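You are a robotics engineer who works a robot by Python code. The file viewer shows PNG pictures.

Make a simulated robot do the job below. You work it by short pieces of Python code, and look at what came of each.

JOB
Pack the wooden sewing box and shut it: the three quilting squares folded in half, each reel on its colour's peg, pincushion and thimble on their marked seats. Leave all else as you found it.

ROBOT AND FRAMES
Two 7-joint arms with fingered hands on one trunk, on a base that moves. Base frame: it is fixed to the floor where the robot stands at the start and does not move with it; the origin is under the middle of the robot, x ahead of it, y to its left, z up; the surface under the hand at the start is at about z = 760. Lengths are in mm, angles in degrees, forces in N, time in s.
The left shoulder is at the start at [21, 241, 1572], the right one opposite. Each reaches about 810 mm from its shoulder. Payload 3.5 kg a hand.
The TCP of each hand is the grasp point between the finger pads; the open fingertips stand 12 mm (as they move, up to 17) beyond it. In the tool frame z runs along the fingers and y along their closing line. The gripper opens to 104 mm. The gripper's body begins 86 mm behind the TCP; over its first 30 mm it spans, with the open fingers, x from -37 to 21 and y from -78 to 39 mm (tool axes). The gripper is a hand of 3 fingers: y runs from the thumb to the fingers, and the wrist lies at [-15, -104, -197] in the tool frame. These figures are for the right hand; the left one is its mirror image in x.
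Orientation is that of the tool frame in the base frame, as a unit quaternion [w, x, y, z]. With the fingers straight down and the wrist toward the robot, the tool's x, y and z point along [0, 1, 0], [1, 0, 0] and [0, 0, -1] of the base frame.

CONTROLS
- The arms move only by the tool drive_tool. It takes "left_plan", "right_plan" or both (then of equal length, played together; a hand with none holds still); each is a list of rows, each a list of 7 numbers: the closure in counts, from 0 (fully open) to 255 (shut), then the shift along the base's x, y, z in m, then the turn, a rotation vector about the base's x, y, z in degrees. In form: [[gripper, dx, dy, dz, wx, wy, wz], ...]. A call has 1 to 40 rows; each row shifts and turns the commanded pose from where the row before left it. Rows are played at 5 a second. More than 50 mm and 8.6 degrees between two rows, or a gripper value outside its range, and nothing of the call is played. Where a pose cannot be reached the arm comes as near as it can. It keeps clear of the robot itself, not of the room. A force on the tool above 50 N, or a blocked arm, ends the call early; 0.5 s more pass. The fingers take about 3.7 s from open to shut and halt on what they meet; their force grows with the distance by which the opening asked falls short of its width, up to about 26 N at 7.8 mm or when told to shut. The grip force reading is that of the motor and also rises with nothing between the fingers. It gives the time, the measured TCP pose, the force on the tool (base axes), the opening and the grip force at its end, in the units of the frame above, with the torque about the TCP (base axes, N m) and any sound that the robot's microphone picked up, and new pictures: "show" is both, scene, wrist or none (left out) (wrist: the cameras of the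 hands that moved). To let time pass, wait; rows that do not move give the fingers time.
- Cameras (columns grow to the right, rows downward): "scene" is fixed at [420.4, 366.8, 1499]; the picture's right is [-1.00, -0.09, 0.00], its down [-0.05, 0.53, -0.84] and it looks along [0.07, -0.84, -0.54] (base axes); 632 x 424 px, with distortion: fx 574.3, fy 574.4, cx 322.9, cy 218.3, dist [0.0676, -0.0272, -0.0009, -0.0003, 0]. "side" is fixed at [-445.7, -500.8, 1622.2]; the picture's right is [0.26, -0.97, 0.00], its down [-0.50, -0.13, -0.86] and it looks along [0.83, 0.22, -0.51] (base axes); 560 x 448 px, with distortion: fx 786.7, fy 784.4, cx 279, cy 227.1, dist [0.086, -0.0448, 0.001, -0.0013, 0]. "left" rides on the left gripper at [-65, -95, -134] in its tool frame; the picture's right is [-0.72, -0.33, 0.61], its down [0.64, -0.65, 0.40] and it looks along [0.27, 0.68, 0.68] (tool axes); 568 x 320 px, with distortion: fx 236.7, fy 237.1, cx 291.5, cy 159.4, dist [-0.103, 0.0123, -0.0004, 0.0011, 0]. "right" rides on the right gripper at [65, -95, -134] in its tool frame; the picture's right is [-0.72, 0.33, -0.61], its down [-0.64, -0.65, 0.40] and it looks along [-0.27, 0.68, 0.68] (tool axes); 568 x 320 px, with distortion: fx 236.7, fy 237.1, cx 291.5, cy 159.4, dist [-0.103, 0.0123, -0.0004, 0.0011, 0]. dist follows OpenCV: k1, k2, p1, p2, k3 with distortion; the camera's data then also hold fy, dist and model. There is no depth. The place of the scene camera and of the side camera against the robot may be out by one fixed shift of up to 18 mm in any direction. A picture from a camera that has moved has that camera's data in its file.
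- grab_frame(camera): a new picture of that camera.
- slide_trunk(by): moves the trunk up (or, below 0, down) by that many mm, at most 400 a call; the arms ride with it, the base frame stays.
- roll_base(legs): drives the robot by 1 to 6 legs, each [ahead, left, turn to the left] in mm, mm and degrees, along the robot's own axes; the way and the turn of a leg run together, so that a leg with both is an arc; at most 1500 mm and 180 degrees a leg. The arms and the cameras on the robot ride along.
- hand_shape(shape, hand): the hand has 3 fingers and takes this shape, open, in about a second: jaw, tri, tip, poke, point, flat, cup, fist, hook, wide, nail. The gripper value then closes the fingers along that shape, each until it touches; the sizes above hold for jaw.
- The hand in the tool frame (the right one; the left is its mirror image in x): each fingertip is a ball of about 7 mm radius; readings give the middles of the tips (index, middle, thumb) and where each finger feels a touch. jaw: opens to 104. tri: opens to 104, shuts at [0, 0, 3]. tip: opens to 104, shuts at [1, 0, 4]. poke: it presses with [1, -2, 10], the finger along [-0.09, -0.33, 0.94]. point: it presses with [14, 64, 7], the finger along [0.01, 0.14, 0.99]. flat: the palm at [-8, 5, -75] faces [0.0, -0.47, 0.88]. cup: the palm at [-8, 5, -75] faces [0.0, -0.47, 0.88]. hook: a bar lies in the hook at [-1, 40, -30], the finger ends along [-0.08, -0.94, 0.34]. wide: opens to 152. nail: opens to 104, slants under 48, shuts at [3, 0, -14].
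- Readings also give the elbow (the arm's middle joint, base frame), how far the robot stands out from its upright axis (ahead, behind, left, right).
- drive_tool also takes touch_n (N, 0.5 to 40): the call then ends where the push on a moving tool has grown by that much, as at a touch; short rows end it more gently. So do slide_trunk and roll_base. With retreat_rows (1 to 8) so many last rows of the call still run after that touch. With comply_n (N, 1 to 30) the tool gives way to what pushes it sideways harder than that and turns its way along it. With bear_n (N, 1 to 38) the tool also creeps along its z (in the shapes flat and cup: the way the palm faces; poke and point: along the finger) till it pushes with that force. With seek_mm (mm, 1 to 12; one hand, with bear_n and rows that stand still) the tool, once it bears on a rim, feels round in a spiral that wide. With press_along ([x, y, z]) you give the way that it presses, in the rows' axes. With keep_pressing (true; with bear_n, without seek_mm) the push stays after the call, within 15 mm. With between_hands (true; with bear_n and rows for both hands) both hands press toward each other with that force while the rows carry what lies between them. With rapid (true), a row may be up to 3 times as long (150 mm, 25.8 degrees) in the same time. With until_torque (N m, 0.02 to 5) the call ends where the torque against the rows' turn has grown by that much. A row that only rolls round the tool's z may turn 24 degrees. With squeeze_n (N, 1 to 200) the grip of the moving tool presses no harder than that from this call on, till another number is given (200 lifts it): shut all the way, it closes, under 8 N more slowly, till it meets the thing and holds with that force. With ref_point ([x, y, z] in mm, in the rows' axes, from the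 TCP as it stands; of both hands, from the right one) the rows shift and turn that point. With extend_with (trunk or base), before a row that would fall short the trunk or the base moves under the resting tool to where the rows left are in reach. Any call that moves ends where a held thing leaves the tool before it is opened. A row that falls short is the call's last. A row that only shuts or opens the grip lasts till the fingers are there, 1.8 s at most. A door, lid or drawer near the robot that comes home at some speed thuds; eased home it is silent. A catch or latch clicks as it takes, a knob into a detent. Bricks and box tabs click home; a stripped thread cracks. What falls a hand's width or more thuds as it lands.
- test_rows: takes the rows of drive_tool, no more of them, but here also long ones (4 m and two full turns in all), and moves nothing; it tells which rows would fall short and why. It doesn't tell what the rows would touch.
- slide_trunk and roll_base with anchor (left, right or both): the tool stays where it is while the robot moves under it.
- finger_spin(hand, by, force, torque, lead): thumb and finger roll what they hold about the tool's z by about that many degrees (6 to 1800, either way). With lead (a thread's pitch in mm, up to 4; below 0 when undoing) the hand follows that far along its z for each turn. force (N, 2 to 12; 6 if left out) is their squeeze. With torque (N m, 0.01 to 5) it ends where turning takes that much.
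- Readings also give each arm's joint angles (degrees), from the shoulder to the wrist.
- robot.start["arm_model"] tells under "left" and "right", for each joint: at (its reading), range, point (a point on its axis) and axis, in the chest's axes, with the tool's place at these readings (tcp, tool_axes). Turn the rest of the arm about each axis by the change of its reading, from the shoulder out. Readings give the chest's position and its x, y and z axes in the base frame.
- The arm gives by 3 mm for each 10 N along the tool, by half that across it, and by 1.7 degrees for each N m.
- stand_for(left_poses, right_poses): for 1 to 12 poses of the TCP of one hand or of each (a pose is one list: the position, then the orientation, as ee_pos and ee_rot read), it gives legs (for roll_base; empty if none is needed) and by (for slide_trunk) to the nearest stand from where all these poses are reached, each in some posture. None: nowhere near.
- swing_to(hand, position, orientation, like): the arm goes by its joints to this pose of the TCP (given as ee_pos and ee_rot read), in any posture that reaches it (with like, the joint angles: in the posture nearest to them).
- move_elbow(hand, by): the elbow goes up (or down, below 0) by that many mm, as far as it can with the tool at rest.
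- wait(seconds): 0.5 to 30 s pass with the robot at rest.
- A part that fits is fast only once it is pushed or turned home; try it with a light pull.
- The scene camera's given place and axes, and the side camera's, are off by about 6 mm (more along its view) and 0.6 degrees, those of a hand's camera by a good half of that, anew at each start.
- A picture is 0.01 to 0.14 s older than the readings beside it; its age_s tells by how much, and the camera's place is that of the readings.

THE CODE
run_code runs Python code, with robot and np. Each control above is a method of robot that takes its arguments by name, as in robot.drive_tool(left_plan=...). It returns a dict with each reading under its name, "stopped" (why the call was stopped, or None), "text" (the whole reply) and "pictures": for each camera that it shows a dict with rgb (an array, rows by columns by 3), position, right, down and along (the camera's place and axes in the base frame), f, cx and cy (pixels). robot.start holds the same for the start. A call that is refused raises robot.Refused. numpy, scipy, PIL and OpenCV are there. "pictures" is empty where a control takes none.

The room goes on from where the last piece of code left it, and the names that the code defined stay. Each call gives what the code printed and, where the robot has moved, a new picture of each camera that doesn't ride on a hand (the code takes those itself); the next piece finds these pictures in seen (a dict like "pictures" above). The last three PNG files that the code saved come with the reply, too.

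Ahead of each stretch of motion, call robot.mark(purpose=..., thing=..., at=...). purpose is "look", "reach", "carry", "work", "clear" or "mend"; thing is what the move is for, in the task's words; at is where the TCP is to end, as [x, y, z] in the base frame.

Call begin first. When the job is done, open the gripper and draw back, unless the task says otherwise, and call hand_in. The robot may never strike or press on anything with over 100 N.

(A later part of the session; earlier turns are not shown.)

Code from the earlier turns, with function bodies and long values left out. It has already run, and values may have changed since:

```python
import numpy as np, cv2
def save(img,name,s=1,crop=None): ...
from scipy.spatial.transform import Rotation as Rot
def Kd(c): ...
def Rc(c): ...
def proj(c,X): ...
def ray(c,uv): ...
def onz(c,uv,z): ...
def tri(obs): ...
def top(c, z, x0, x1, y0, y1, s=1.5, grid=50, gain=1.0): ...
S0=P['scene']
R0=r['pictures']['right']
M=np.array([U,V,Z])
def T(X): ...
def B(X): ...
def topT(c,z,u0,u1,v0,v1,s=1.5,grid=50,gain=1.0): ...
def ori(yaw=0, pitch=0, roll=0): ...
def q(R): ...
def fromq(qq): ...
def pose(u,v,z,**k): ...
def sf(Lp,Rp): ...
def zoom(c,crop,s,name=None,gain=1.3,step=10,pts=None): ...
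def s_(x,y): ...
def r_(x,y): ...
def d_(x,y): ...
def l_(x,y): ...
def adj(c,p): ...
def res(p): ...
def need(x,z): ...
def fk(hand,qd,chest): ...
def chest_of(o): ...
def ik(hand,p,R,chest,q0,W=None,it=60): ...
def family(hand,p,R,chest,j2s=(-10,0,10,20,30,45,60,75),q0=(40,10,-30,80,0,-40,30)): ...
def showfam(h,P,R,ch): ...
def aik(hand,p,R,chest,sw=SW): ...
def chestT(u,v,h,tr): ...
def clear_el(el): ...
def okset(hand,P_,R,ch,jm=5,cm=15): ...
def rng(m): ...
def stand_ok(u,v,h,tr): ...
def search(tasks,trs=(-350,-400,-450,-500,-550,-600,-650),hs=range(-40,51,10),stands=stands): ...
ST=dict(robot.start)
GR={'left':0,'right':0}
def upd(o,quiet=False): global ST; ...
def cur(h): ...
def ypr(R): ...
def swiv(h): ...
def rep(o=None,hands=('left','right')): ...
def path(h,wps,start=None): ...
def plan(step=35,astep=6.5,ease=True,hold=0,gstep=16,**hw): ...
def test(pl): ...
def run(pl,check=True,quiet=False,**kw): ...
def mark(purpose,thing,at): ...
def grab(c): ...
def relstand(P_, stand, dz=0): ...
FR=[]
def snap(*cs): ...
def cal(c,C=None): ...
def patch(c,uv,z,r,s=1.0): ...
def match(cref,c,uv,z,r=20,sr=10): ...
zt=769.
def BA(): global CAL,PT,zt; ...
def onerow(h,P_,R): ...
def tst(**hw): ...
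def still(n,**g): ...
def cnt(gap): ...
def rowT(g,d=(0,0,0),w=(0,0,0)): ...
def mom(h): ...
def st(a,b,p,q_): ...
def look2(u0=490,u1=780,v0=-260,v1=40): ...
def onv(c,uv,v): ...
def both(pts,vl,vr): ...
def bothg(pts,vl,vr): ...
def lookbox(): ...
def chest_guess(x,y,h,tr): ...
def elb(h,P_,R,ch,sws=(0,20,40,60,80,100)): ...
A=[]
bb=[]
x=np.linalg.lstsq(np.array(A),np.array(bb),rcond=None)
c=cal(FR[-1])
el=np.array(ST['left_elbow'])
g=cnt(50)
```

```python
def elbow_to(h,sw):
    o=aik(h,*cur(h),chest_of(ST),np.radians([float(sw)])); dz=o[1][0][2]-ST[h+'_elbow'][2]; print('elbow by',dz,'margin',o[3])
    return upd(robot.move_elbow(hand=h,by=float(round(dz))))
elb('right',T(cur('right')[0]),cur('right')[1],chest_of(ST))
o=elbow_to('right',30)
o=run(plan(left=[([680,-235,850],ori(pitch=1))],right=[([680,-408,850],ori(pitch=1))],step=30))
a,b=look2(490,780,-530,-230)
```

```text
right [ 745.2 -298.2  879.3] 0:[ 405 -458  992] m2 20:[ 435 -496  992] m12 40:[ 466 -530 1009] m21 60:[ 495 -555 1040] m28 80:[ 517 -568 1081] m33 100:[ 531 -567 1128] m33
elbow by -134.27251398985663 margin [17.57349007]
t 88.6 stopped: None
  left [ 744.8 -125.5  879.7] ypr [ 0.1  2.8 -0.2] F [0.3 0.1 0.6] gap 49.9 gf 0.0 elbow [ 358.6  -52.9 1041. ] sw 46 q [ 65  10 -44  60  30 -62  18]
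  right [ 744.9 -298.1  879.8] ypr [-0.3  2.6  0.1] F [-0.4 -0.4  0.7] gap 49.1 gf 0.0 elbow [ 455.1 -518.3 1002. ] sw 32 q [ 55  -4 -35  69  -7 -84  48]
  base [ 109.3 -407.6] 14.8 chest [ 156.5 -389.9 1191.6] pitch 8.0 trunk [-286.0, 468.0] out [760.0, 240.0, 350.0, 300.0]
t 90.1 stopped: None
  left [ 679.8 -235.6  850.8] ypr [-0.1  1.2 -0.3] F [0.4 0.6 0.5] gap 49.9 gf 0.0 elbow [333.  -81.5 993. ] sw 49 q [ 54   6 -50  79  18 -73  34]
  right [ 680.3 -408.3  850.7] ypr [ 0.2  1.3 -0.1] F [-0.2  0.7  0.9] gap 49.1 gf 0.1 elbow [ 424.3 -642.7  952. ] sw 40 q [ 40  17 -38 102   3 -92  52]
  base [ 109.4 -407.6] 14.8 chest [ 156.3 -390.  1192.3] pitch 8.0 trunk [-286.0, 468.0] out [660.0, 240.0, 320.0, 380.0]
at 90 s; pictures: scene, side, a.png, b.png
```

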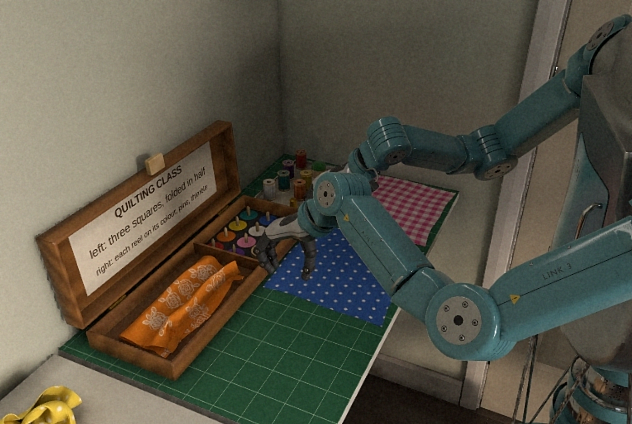

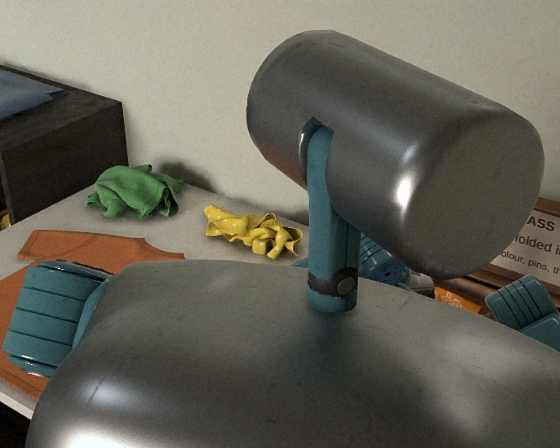

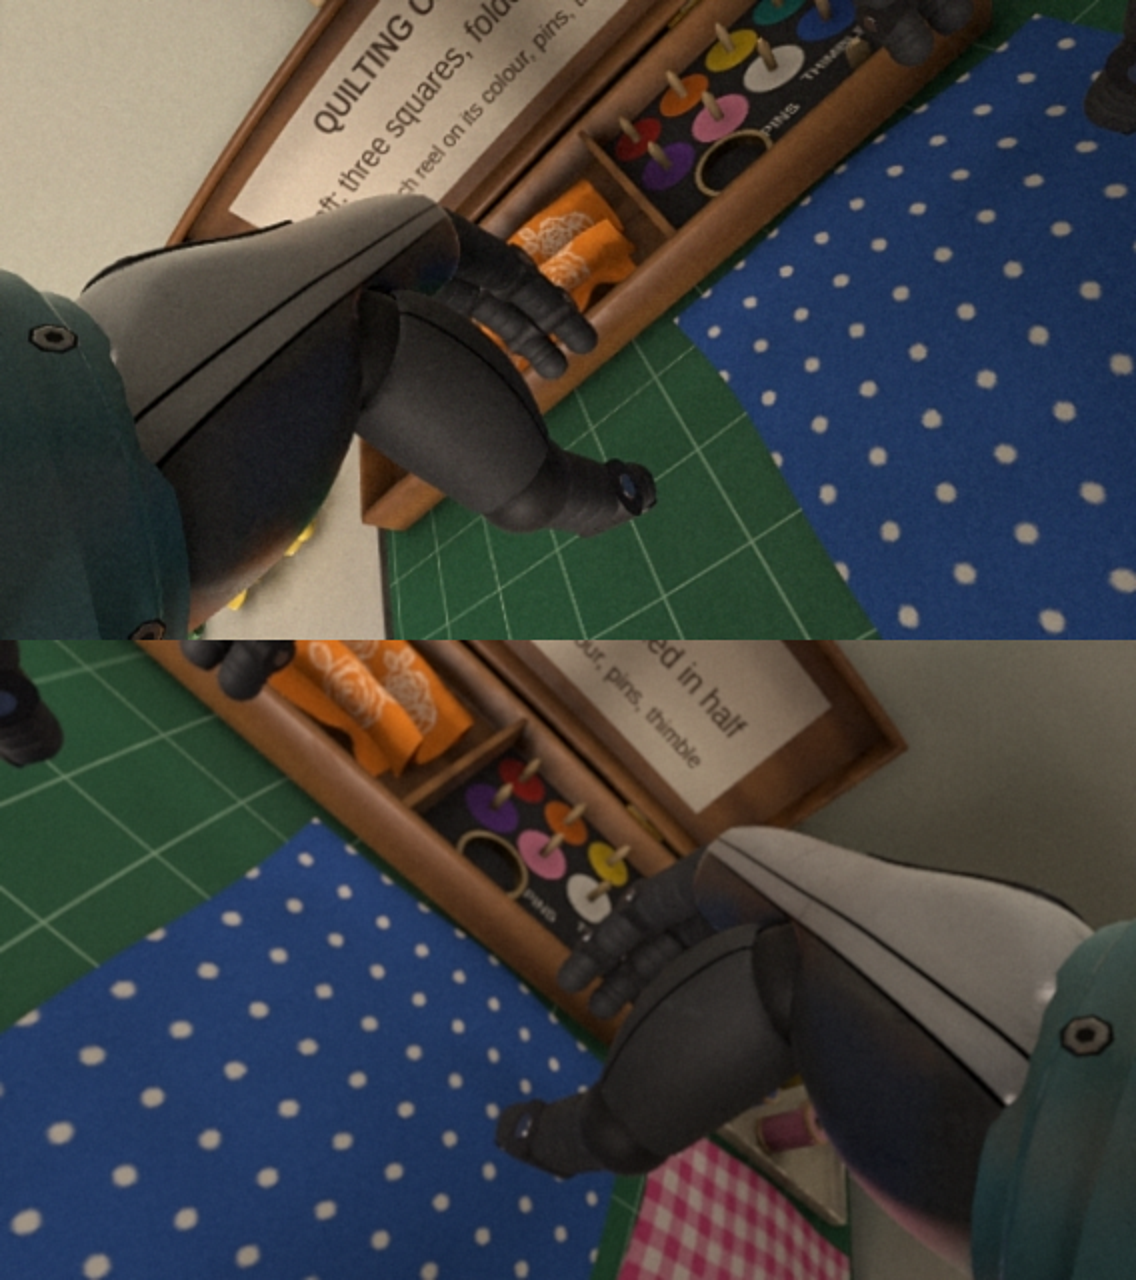

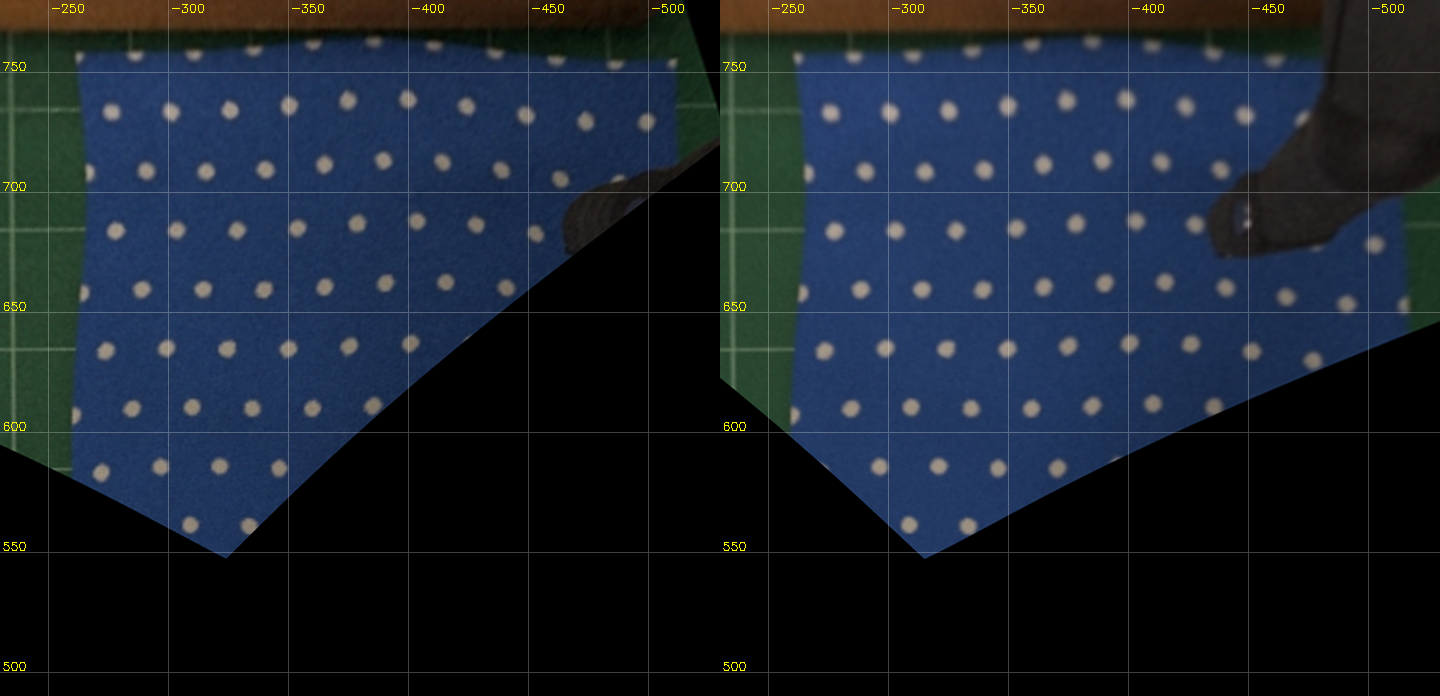

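```python
g=cnt(43)
o=run(plan(left=[([648,-293,815],ori(pitch=0),g),([640,-301,779],ori(pitch=-.3),g)],right=[([645,-467,815],ori(pitch=0),g),([635.5,-475,779],ori(pitch=-.3),g)],step=[24,12]))
for h in('left','right'): print(ST[h+'_fingertips'],mom(h))
```

```text
t 92.1 stopped: None
  left [ 639.8 -300.4  778.6] ypr [-0.1 -0.5  0.1] F [ 0.2 -0.2  1.2] gap 44.3 gf 0.1 elbow [ 310.6 -121.8  962. ] sw 48 q [ 46   0 -56  76   8 -70  42]
  right [ 635.4 -474.3  778.2] ypr [-0.1 -0.6  0.1] F [ 0.4 -0.   0.2] gap 44.8 gf 0.0 elbow [ 365.7 -709.2  931. ] sw 42 q [ 24  27 -35 109   3 -83  54]
  base [ 109.3 -407.6] 14.8 chest [ 156.3 -389.9 1192.3] pitch 8.0 trunk [-286.0, 468.0] out [610.0, 240.0, 300.0, 440.0]
[[-5.6, 29.3, 4.2], [10.6, 29.8, 3.9], [0.3, -30.2, 3.3]] [0.05 0.1  0.02]
[[6.3, 29.0, 3.9], [-11.3, 29.4, 3.6], [-0.1, -29.8, 3.2]] [0.01 0.09 0.03]
at 92 s; pictures: scene, side
```

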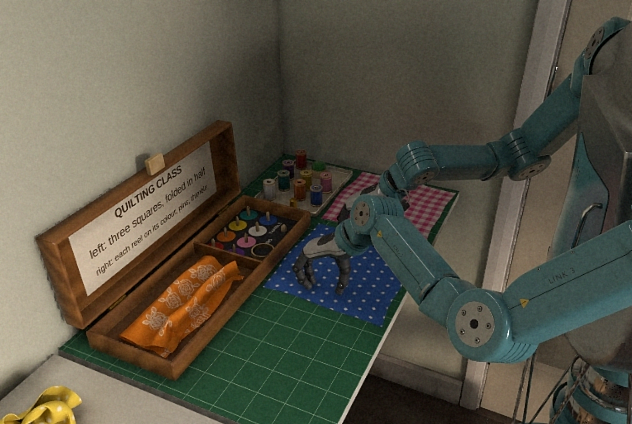

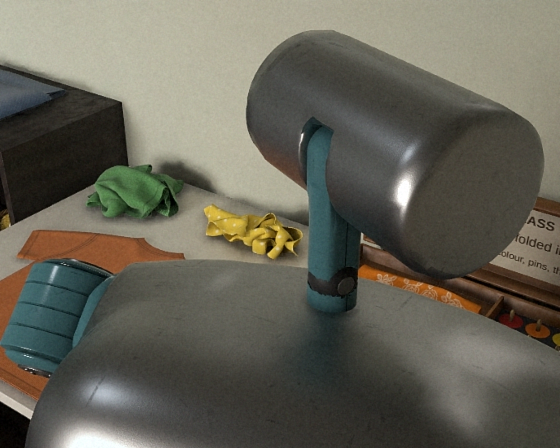

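```python
o=elbow_to('right',22)
mark('work','blue quilting square',[637,-388,772])
o=run({'left_plan':[rowT(g,(0,0,-4),(0,-.3,0))]+[rowT(g)]*3,'right_plan':[rowT(g,(0,0,-4),(0,-.3,0))]+[rowT(g)]*3},check=False,bear_n=6)
for h in('left','right'): print(ST[h+'_fingertips'],mom(h))
o=run(still(2,left=255,right=255),check=False,bear_n=6)
for h in('left','right'): print(ST[h+'_fingertips'],mom(h))
a,b=look2(490,780,-530,-230)
save(zoom(snap('scene'),(250,200,440,340),6,gain=1.6),'c.png')
```

```text
elbow by -30.024170799988497 margin [32.57388648]
t 93.0 stopped: None
  left [ 639.7 -299.9  778.6] ypr [-0.1 -0.5  0.1] F [0.3 0.  0.9] gap 44.3 gf 0.0 elbow [ 310.6 -121.8  962. ] sw 48 q [ 46   0 -56  76   8 -70  42]
  right [ 635.2 -474.   778.4] ypr [-0.1 -0.7  0.4] F [ 0.7 -0.3  0.1] gap 44.8 gf 0.1 elbow [ 328.6 -666.5  905. ] sw 25 q [ 18  16 -22 109  -4 -83  40]
  base [ 109.3 -407.6] 14.8 chest [ 156.1 -389.7 1192.3] pitch 8.0 trunk [-286.0, 468.0] out [610.0, 240.0, 310.0, 380.0]
t 94.3 stopped: None
  left [ 639.7 -300.1  772.5] ypr [-0.1 -0.1  0.1] F [-0.3  0.9  4.1] gap 44.3 gf 0.0 elbow [ 308.7 -122.5  960. ] sw 48 q [ 46   0 -56  75   7 -68  42]
  right [ 636.1 -474.3  772.3] ypr [-0.1 -0.1  0.2] F [-0.5 -0.6  6.6] gap 45.2 gf 0.2 elbow [ 325.8 -667.4  904. ] sw 26 q [ 17  16 -23 108  -5 -81  40]
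  base [ 109.3 -407.6] 14.8 chest [ 155.5 -389.9 1192.4] pitch 7.9 trunk [-286.0, 468.0] out [610.0, 240.0, 300.0, 380.0]
[[-5.6, 29.3, 4.2], [11.6, 29.3, 4.4], [0.3, -30.2, 3.3]] [-0.02 -0.04  0.01]
[[6.3, 29.0, 3.9], [-11.1, 29.3, 3.8], [-0.2, -31.7, 2.1]] [0.   0.09 0.  ]
t 97.0 stopped: stopped in row 1 (left hand): the held thing left the tool; the commanded pose is now the measured one
  left [ 641.3 -300.4  772.1] ypr [-0.1 -0.2  0.1] F [0.  0.  2.7] gap 4.0 gf 0.1 elbow [ 310.  -123.1  961. ] sw 48 q [ 46   0 -56  75   7 -68  42]
  right [ 636.7 -474.2  773. ] ypr [-0.1  0.1  0.2] F [ 1.  -0.1  1.3] gap 11.3 gf 0.1 elbow [ 325.8 -667.4  904. ] sw 26 q [ 17  16 -23 108  -5 -81  40]
  base [ 109.3 -407.6] 14.8 chest [ 156.4 -389.9 1192.2] pitch 8.0 trunk [-286.0, 468.0] out [590.0, 240.0, 300.0, 380.0]
[[-5.7, 14.7, 3.7], [10.3, 0.1, 4.3], [-0.8, -9.3, 2.5]] [-0.02 -0.01  0.01]
[[6.0, 8.6, 4.4], [-10.5, 15.8, 3.7], [0.0, -15.0, 3.2]] [0.02 0.01 0.01]
at 97 s; pictures: scene, side, a.png, b.png, c.png
```

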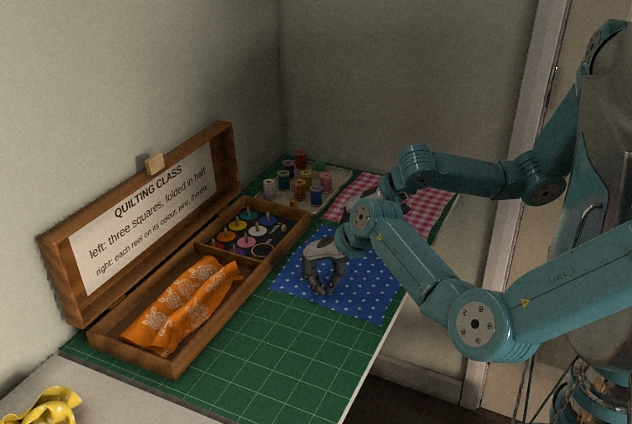

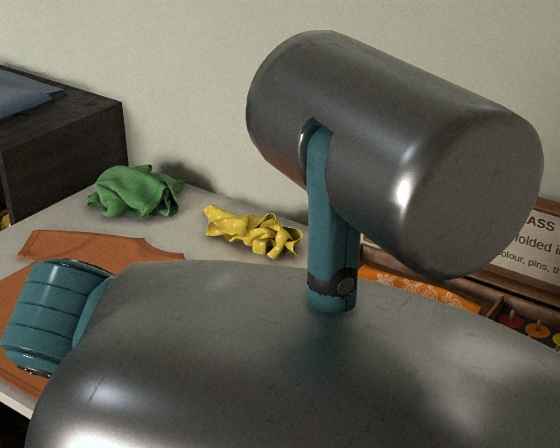

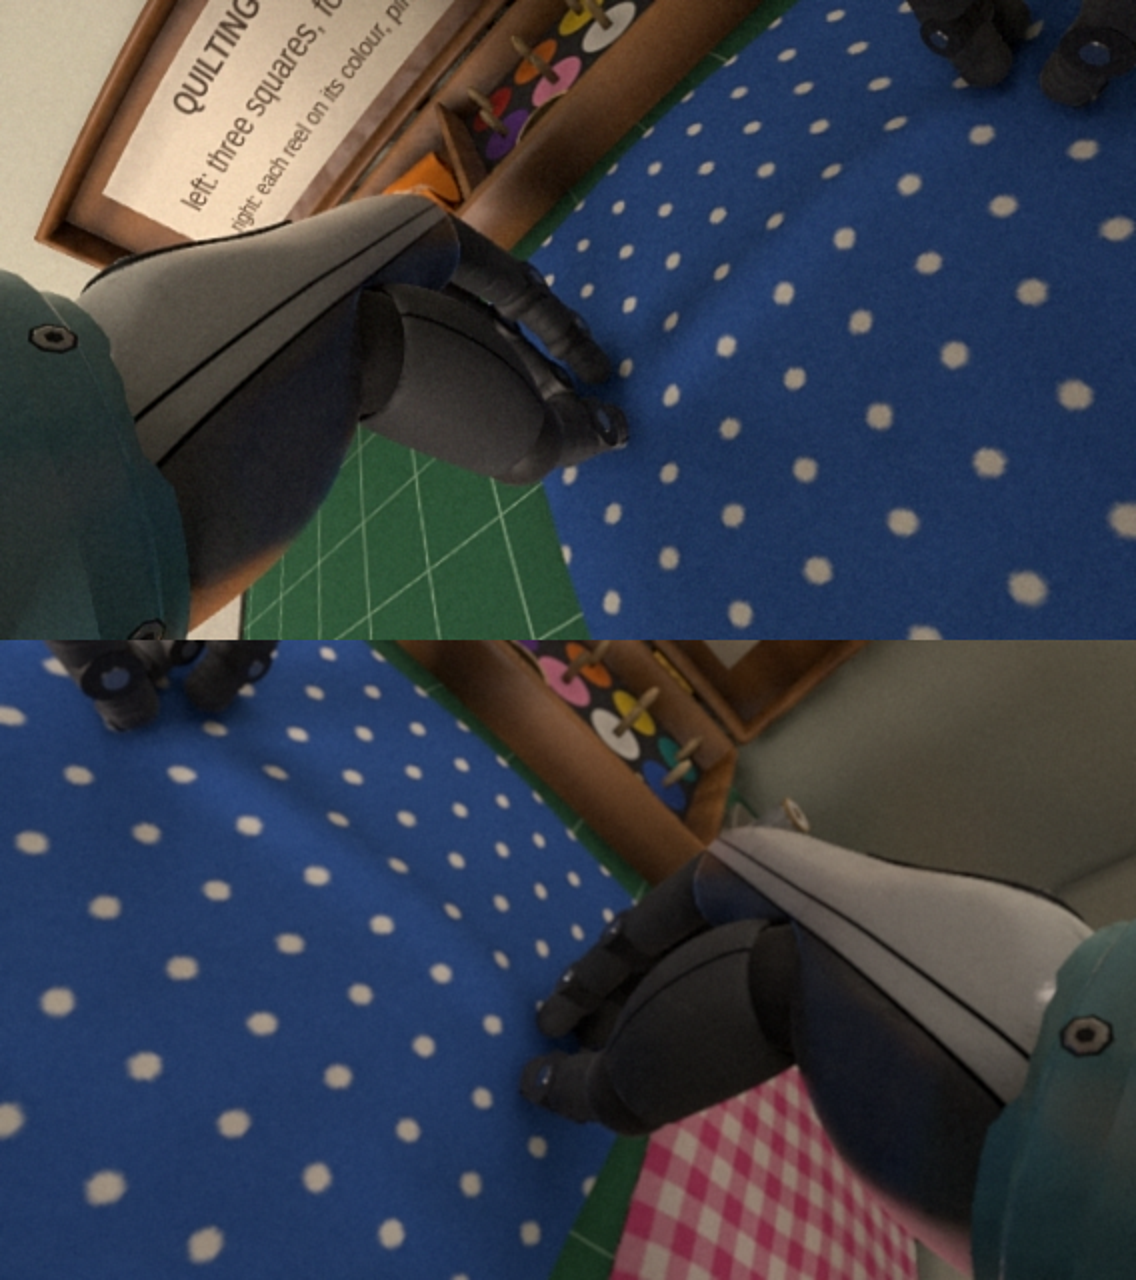

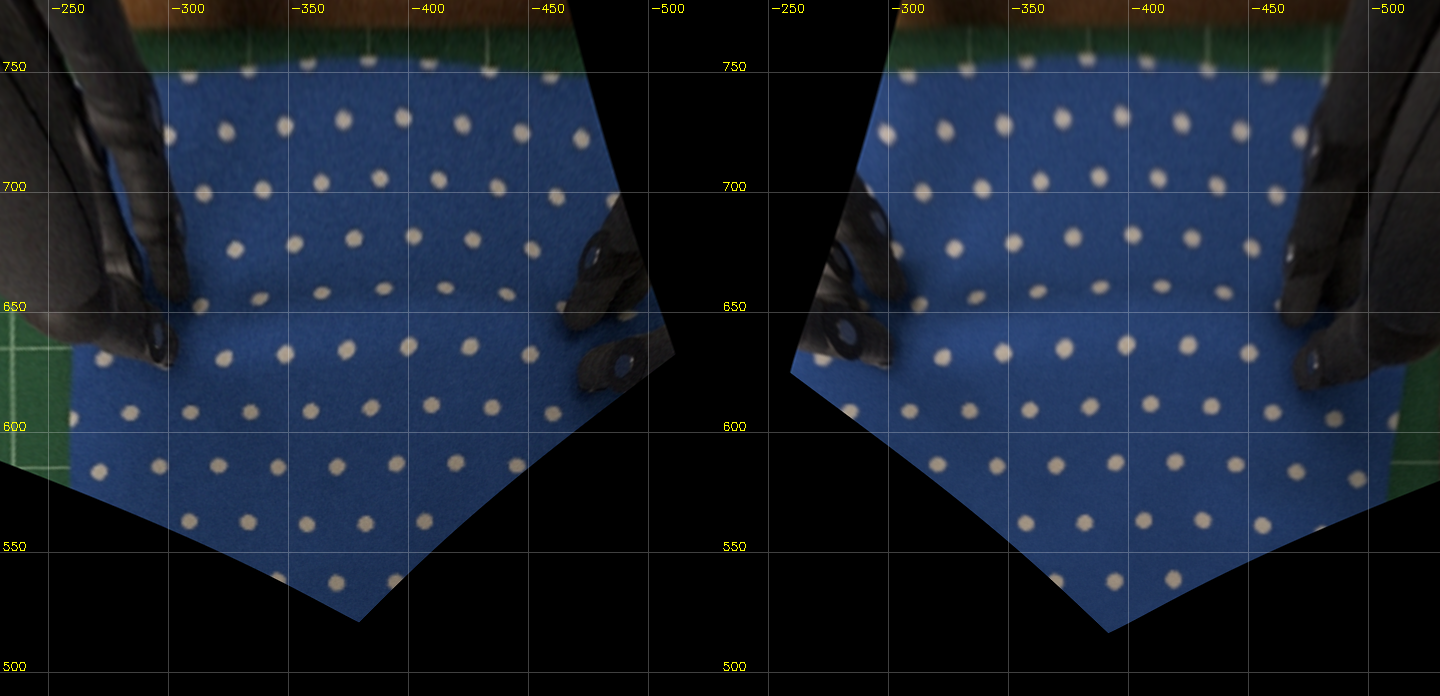

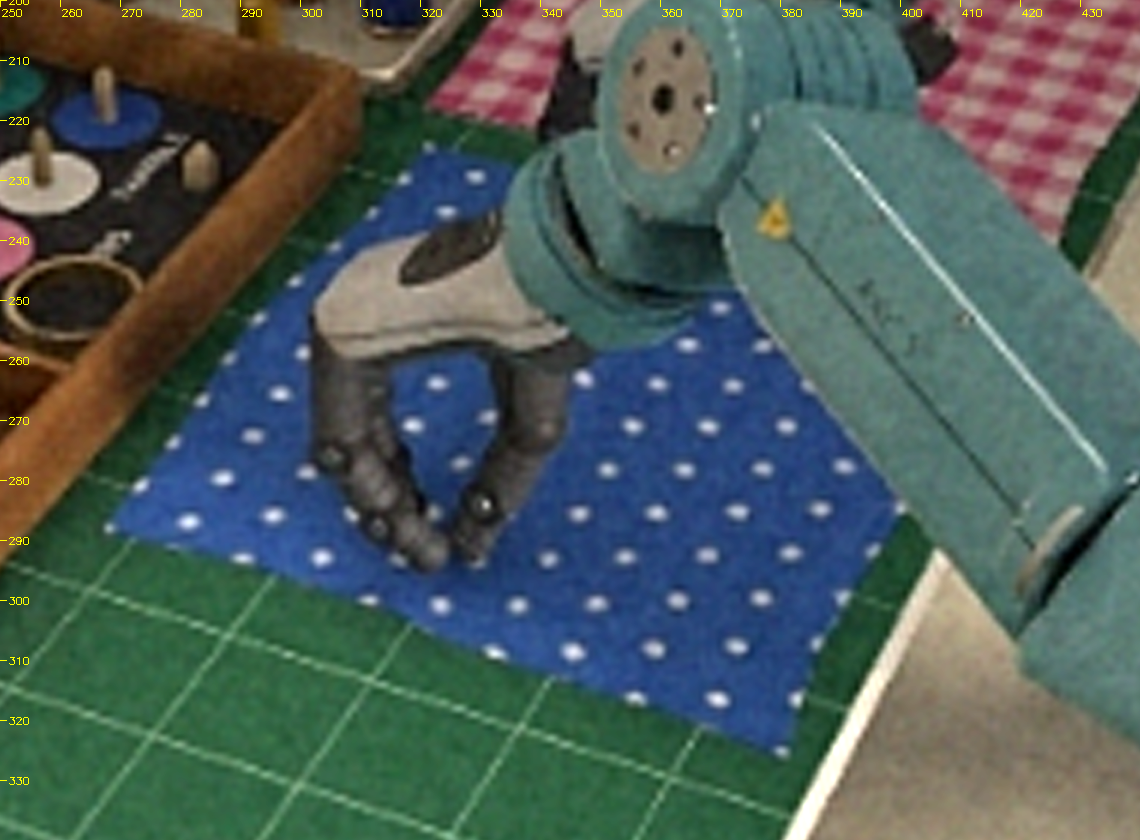

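```python
mark('mend','blue quilting square',[630,-388,772])
g=cnt(46); GR['left']=GR['right']=235
o=run(plan(left=[([639,-300.5,781],ori(pitch=0),235),([633,-300.5,782],ori(pitch=.2),g),([633,-300.5,776],ori(pitch=.2),g)],
           right=[([635,-474.5,781],ori(pitch=0),235),([629,-474.5,782],ori(pitch=.2),g),([629,-474.5,776],ori(pitch=.2),g)],step=8,gstep=16,hold=1),check=False)
for h in('left','right'): print(ST[h+'_fingertips'],mom(h))
o=run(still(4,left=g,right=g),check=False,bear_n=12)
for h in('left','right'): print(ST[h+'_fingertips'],mom(h))
```

```text
t 99.7 stopped: None
  left [ 632.8 -300.2  775.1] ypr [-0.1  0.1 -0.1] F [ 0.  -0.1  1.1] gap 47.0 gf 0.1 elbow [ 303.2 -119.2  956. ] sw 47 q [ 44   1 -56  78   6 -70  42]
  right [ 629.3 -473.8  775.2] ypr [-0.1  0.1  0.3] F [-0.  -0.2  0.9] gap 47.5 gf 0.0 elbow [ 320.8 -668.2  903. ] sw 25 q [ 16  16 -23 110  -6 -82  41]
  base [ 109.3 -407.6] 14.8 chest [ 156.2 -389.8 1192.3] pitch 8.0 trunk [-286.0, 468.0] out [600.0, 240.0, 310.0, 380.0]
[[-4.4, 29.7, 4.1], [10.3, 31.3, 3.9], [0.4, -31.2, 3.3]] [0.02 0.08 0.01]
[[5.6, 30.8, 4.0], [-10.9, 31.5, 4.3], [-0.5, -32.1, 2.6]] [0.03 0.05 0.03]
t 101.1 stopped: None
  left [ 634.1 -301.   772.3] ypr [-0.1  0.6  0. ] F [-0.   1.8 14.1] gap 47.7 gf 0.1 elbow [ 303.5 -120.2  956. ] sw 48 q [ 44   1 -56  77   6 -69  42]
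  right [ 629.8 -473.6  772.5] ypr [-0.1  0.   0.4] F [ 0.1 -0.3 12.7] gap 47.3 gf 0.0 elbow [ 320.8 -668.2  903. ] sw 25 q [ 16  16 -23 109  -6 -81  41]
  base [ 109.4 -407.6] 14.8 chest [ 154.5 -389.8 1192.5] pitch 7.9 trunk [-286.0, 468.0] out [600.0, 240.0, 310.0, 380.0]
[[-4.4, 29.7, 4.1], [11.5, 29.8, 3.6], [0.5, -33.6, 3.2]] [0.09 0.37 0.  ]
[[5.6, 30.8, 4.0], [-10.9, 31.5, 4.3], [-0.5, -32.1, 2.6]] [-0.01  0.51 -0.02]
at 101 s; pictures: scene, side
```

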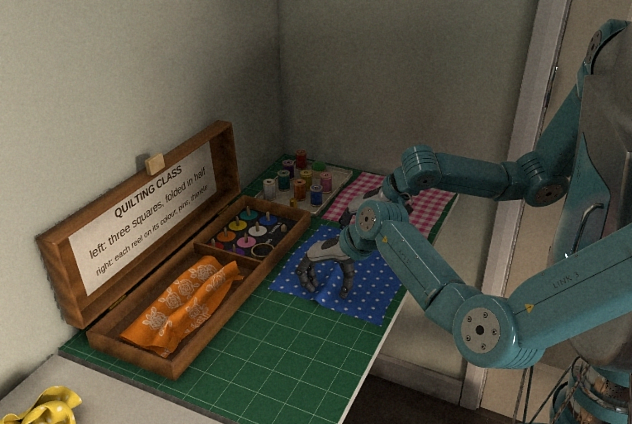

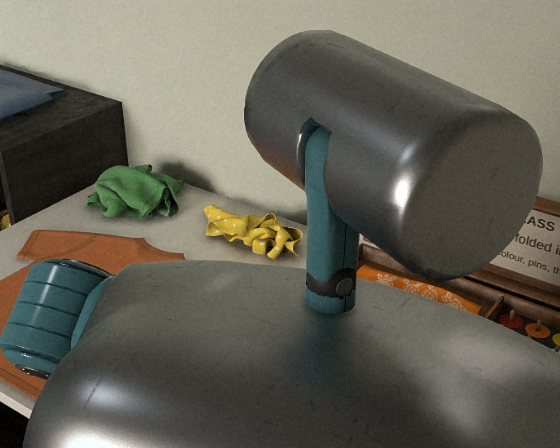

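```python
a,b=look2(490,780,-530,-230)
save(zoom(snap('scene'),(250,200,440,340),6,gain=1.6),'c.png')
```

```text
at 101 s; pictures: a.png, b.png, c.png
```

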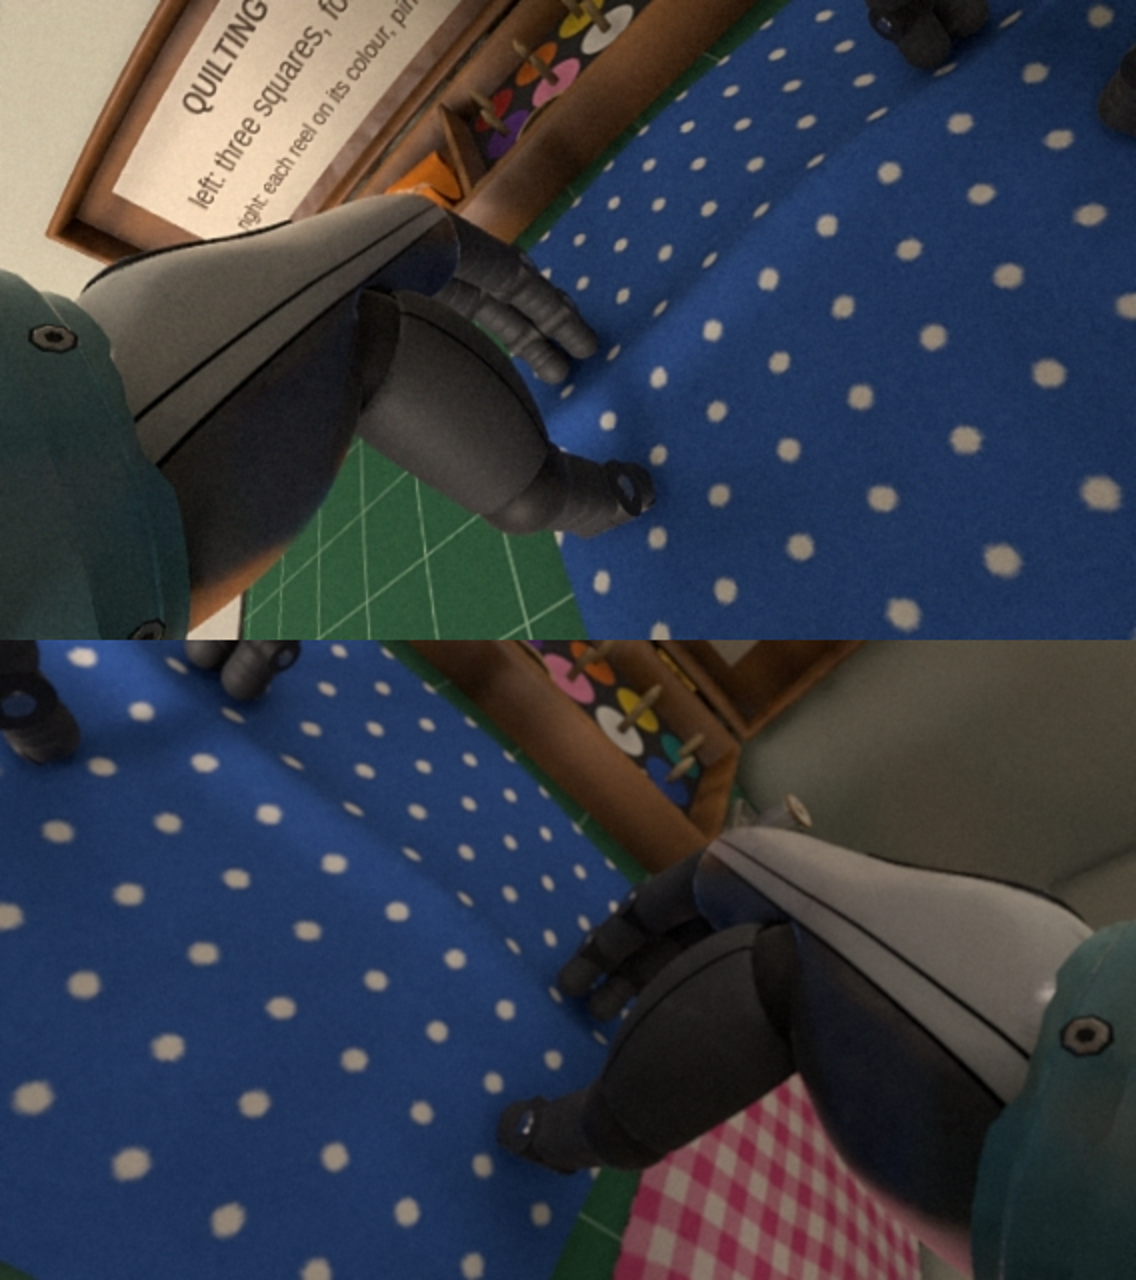

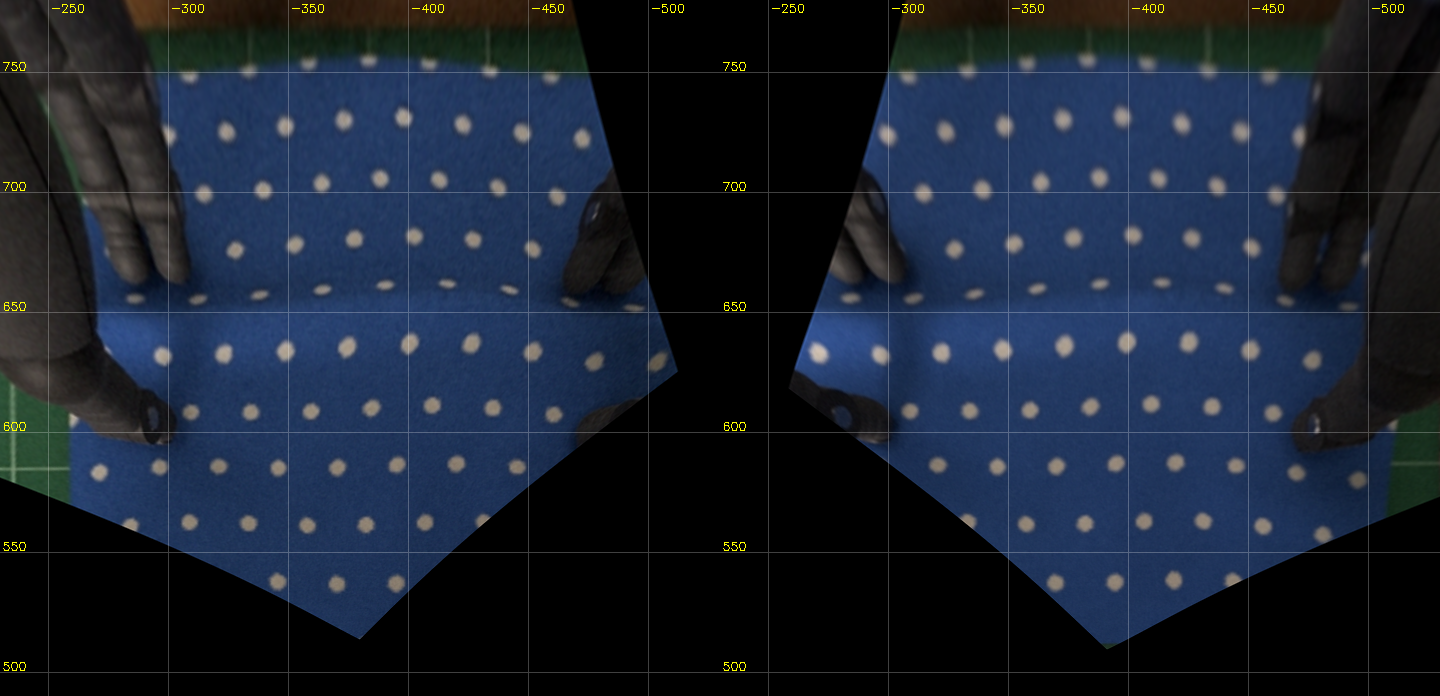

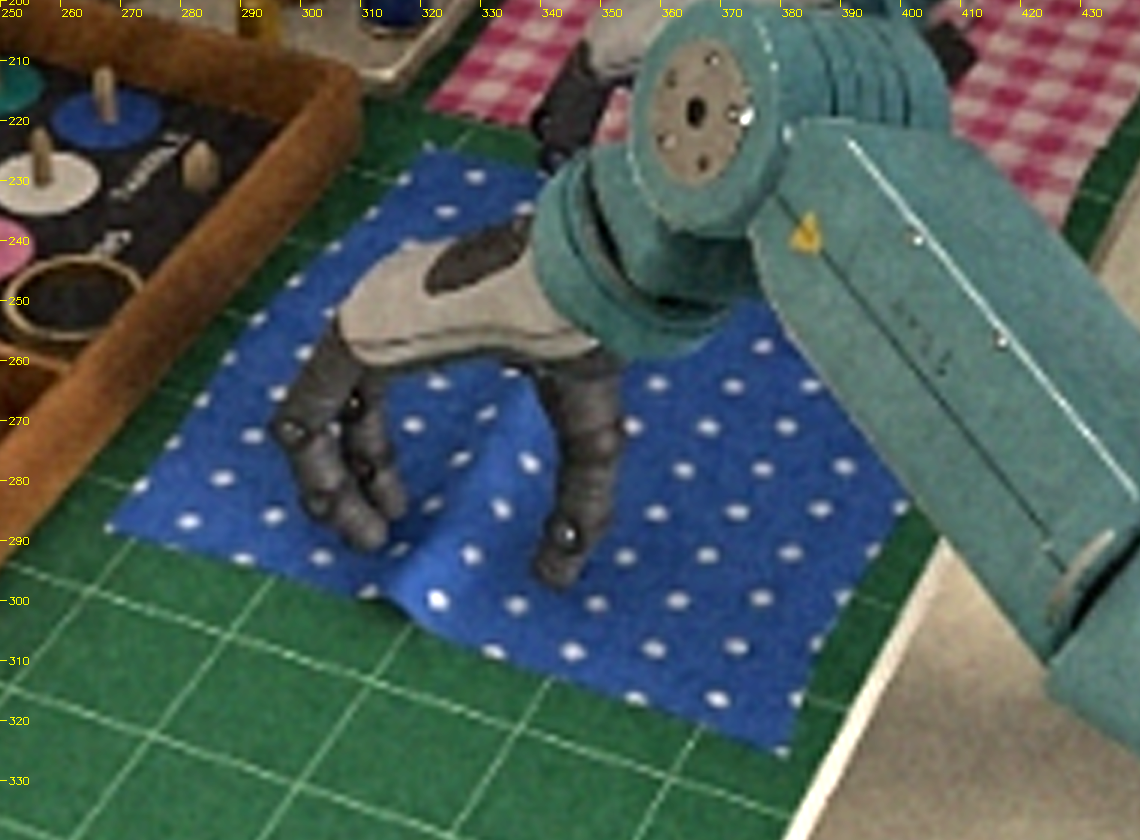

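```python
mark('work','blue quilting square',[632,-388,772])
o=run({'left_plan':[rowT(g,(0,0,0),(0,.6,0)),rowT(g),rowT(g)],'right_plan':[rowT(g,(0,0,0),(0,.9,0)),rowT(g),rowT(g)]},check=False)
for h in('left','right'): print(ST[h+'_fingertips'],mom(h))
o=run(still(2,left=255,right=255),check=False)
for h in('left','right'): print(ST[h+'_fingertips'],mom(h))
a,b=look2(490,780,-530,-230)
save(zoom(snap('scene'),(250,200,440,340),6,gain=1.6),'c.png')
```

```text
t 102.2 stopped: None
  left [ 633.9 -300.8  771.9] ypr [-0.2  0.4  0.2] F [-1.1  0.2 10.6] gap 47.5 gf 0.1 elbow [ 303.9 -121.1  956. ] sw 47 q [ 44   1 -56  77   6 -69  42]
  right [ 629.6 -473.9  772.4] ypr [-0.1 -0.   0.2] F [ 0.  -1.2 12.8] gap 47.5 gf 0.0 elbow [ 320.8 -668.2  903. ] sw 25 q [ 16  16 -23 109  -6 -81  41]
  base [ 109.3 -407.6] 14.8 chest [ 154.5 -389.9 1192.4] pitch 7.9 trunk [-286.0, 468.0] out [600.0, 240.0, 310.0, 380.0]
[[-4.4, 29.7, 4.1], [11.5, 29.8, 3.6], [-1.0, -31.3, 2.2]] [ 0.19 -0.13  0.08]
[[5.6, 30.8, 4.0], [-10.9, 31.5, 4.3], [-0.5, -32.1, 2.6]] [-0.05  0.24 -0.02]
t 104.4 stopped: None
  left [ 634.5 -301.6  770.4] ypr [-0.1  0.3  0.1] F [ 3.6 -0.7  7.5] gap 14.0 gf 25.3 elbow [ 303.9 -121.1  956. ] sw 47 q [ 44   1 -56  76   6 -68  42]
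  right [ 630.7 -474.   771.3] ypr [-0.1 -0.2  0.1] F [ 1.9 -0.3 10.1] gap 12.6 gf 25.7 elbow [ 321.3 -666.9  903. ] sw 25 q [ 16  16 -23 108  -6 -81  40]
  base [ 109.4 -407.6] 14.8 chest [ 155.4 -389.8 1192.4] pitch 7.9 trunk [-286.0, 468.0] out [590.0, 240.0, 310.0, 380.0]
[[-5.8, 10.4, 1.8], [10.2, 9.4, 2.4], [-2.0, -5.3, -0.9]] [ 0.04 -0.02  0.  ]
[[5.8, 7.3, 1.8], [-11.5, 9.8, 2.5], [1.2, -8.6, -1.3]] [ 0.04  0.06 -0.01]
at 106 s; pictures: scene, side, a.png, b.png, c.png
```

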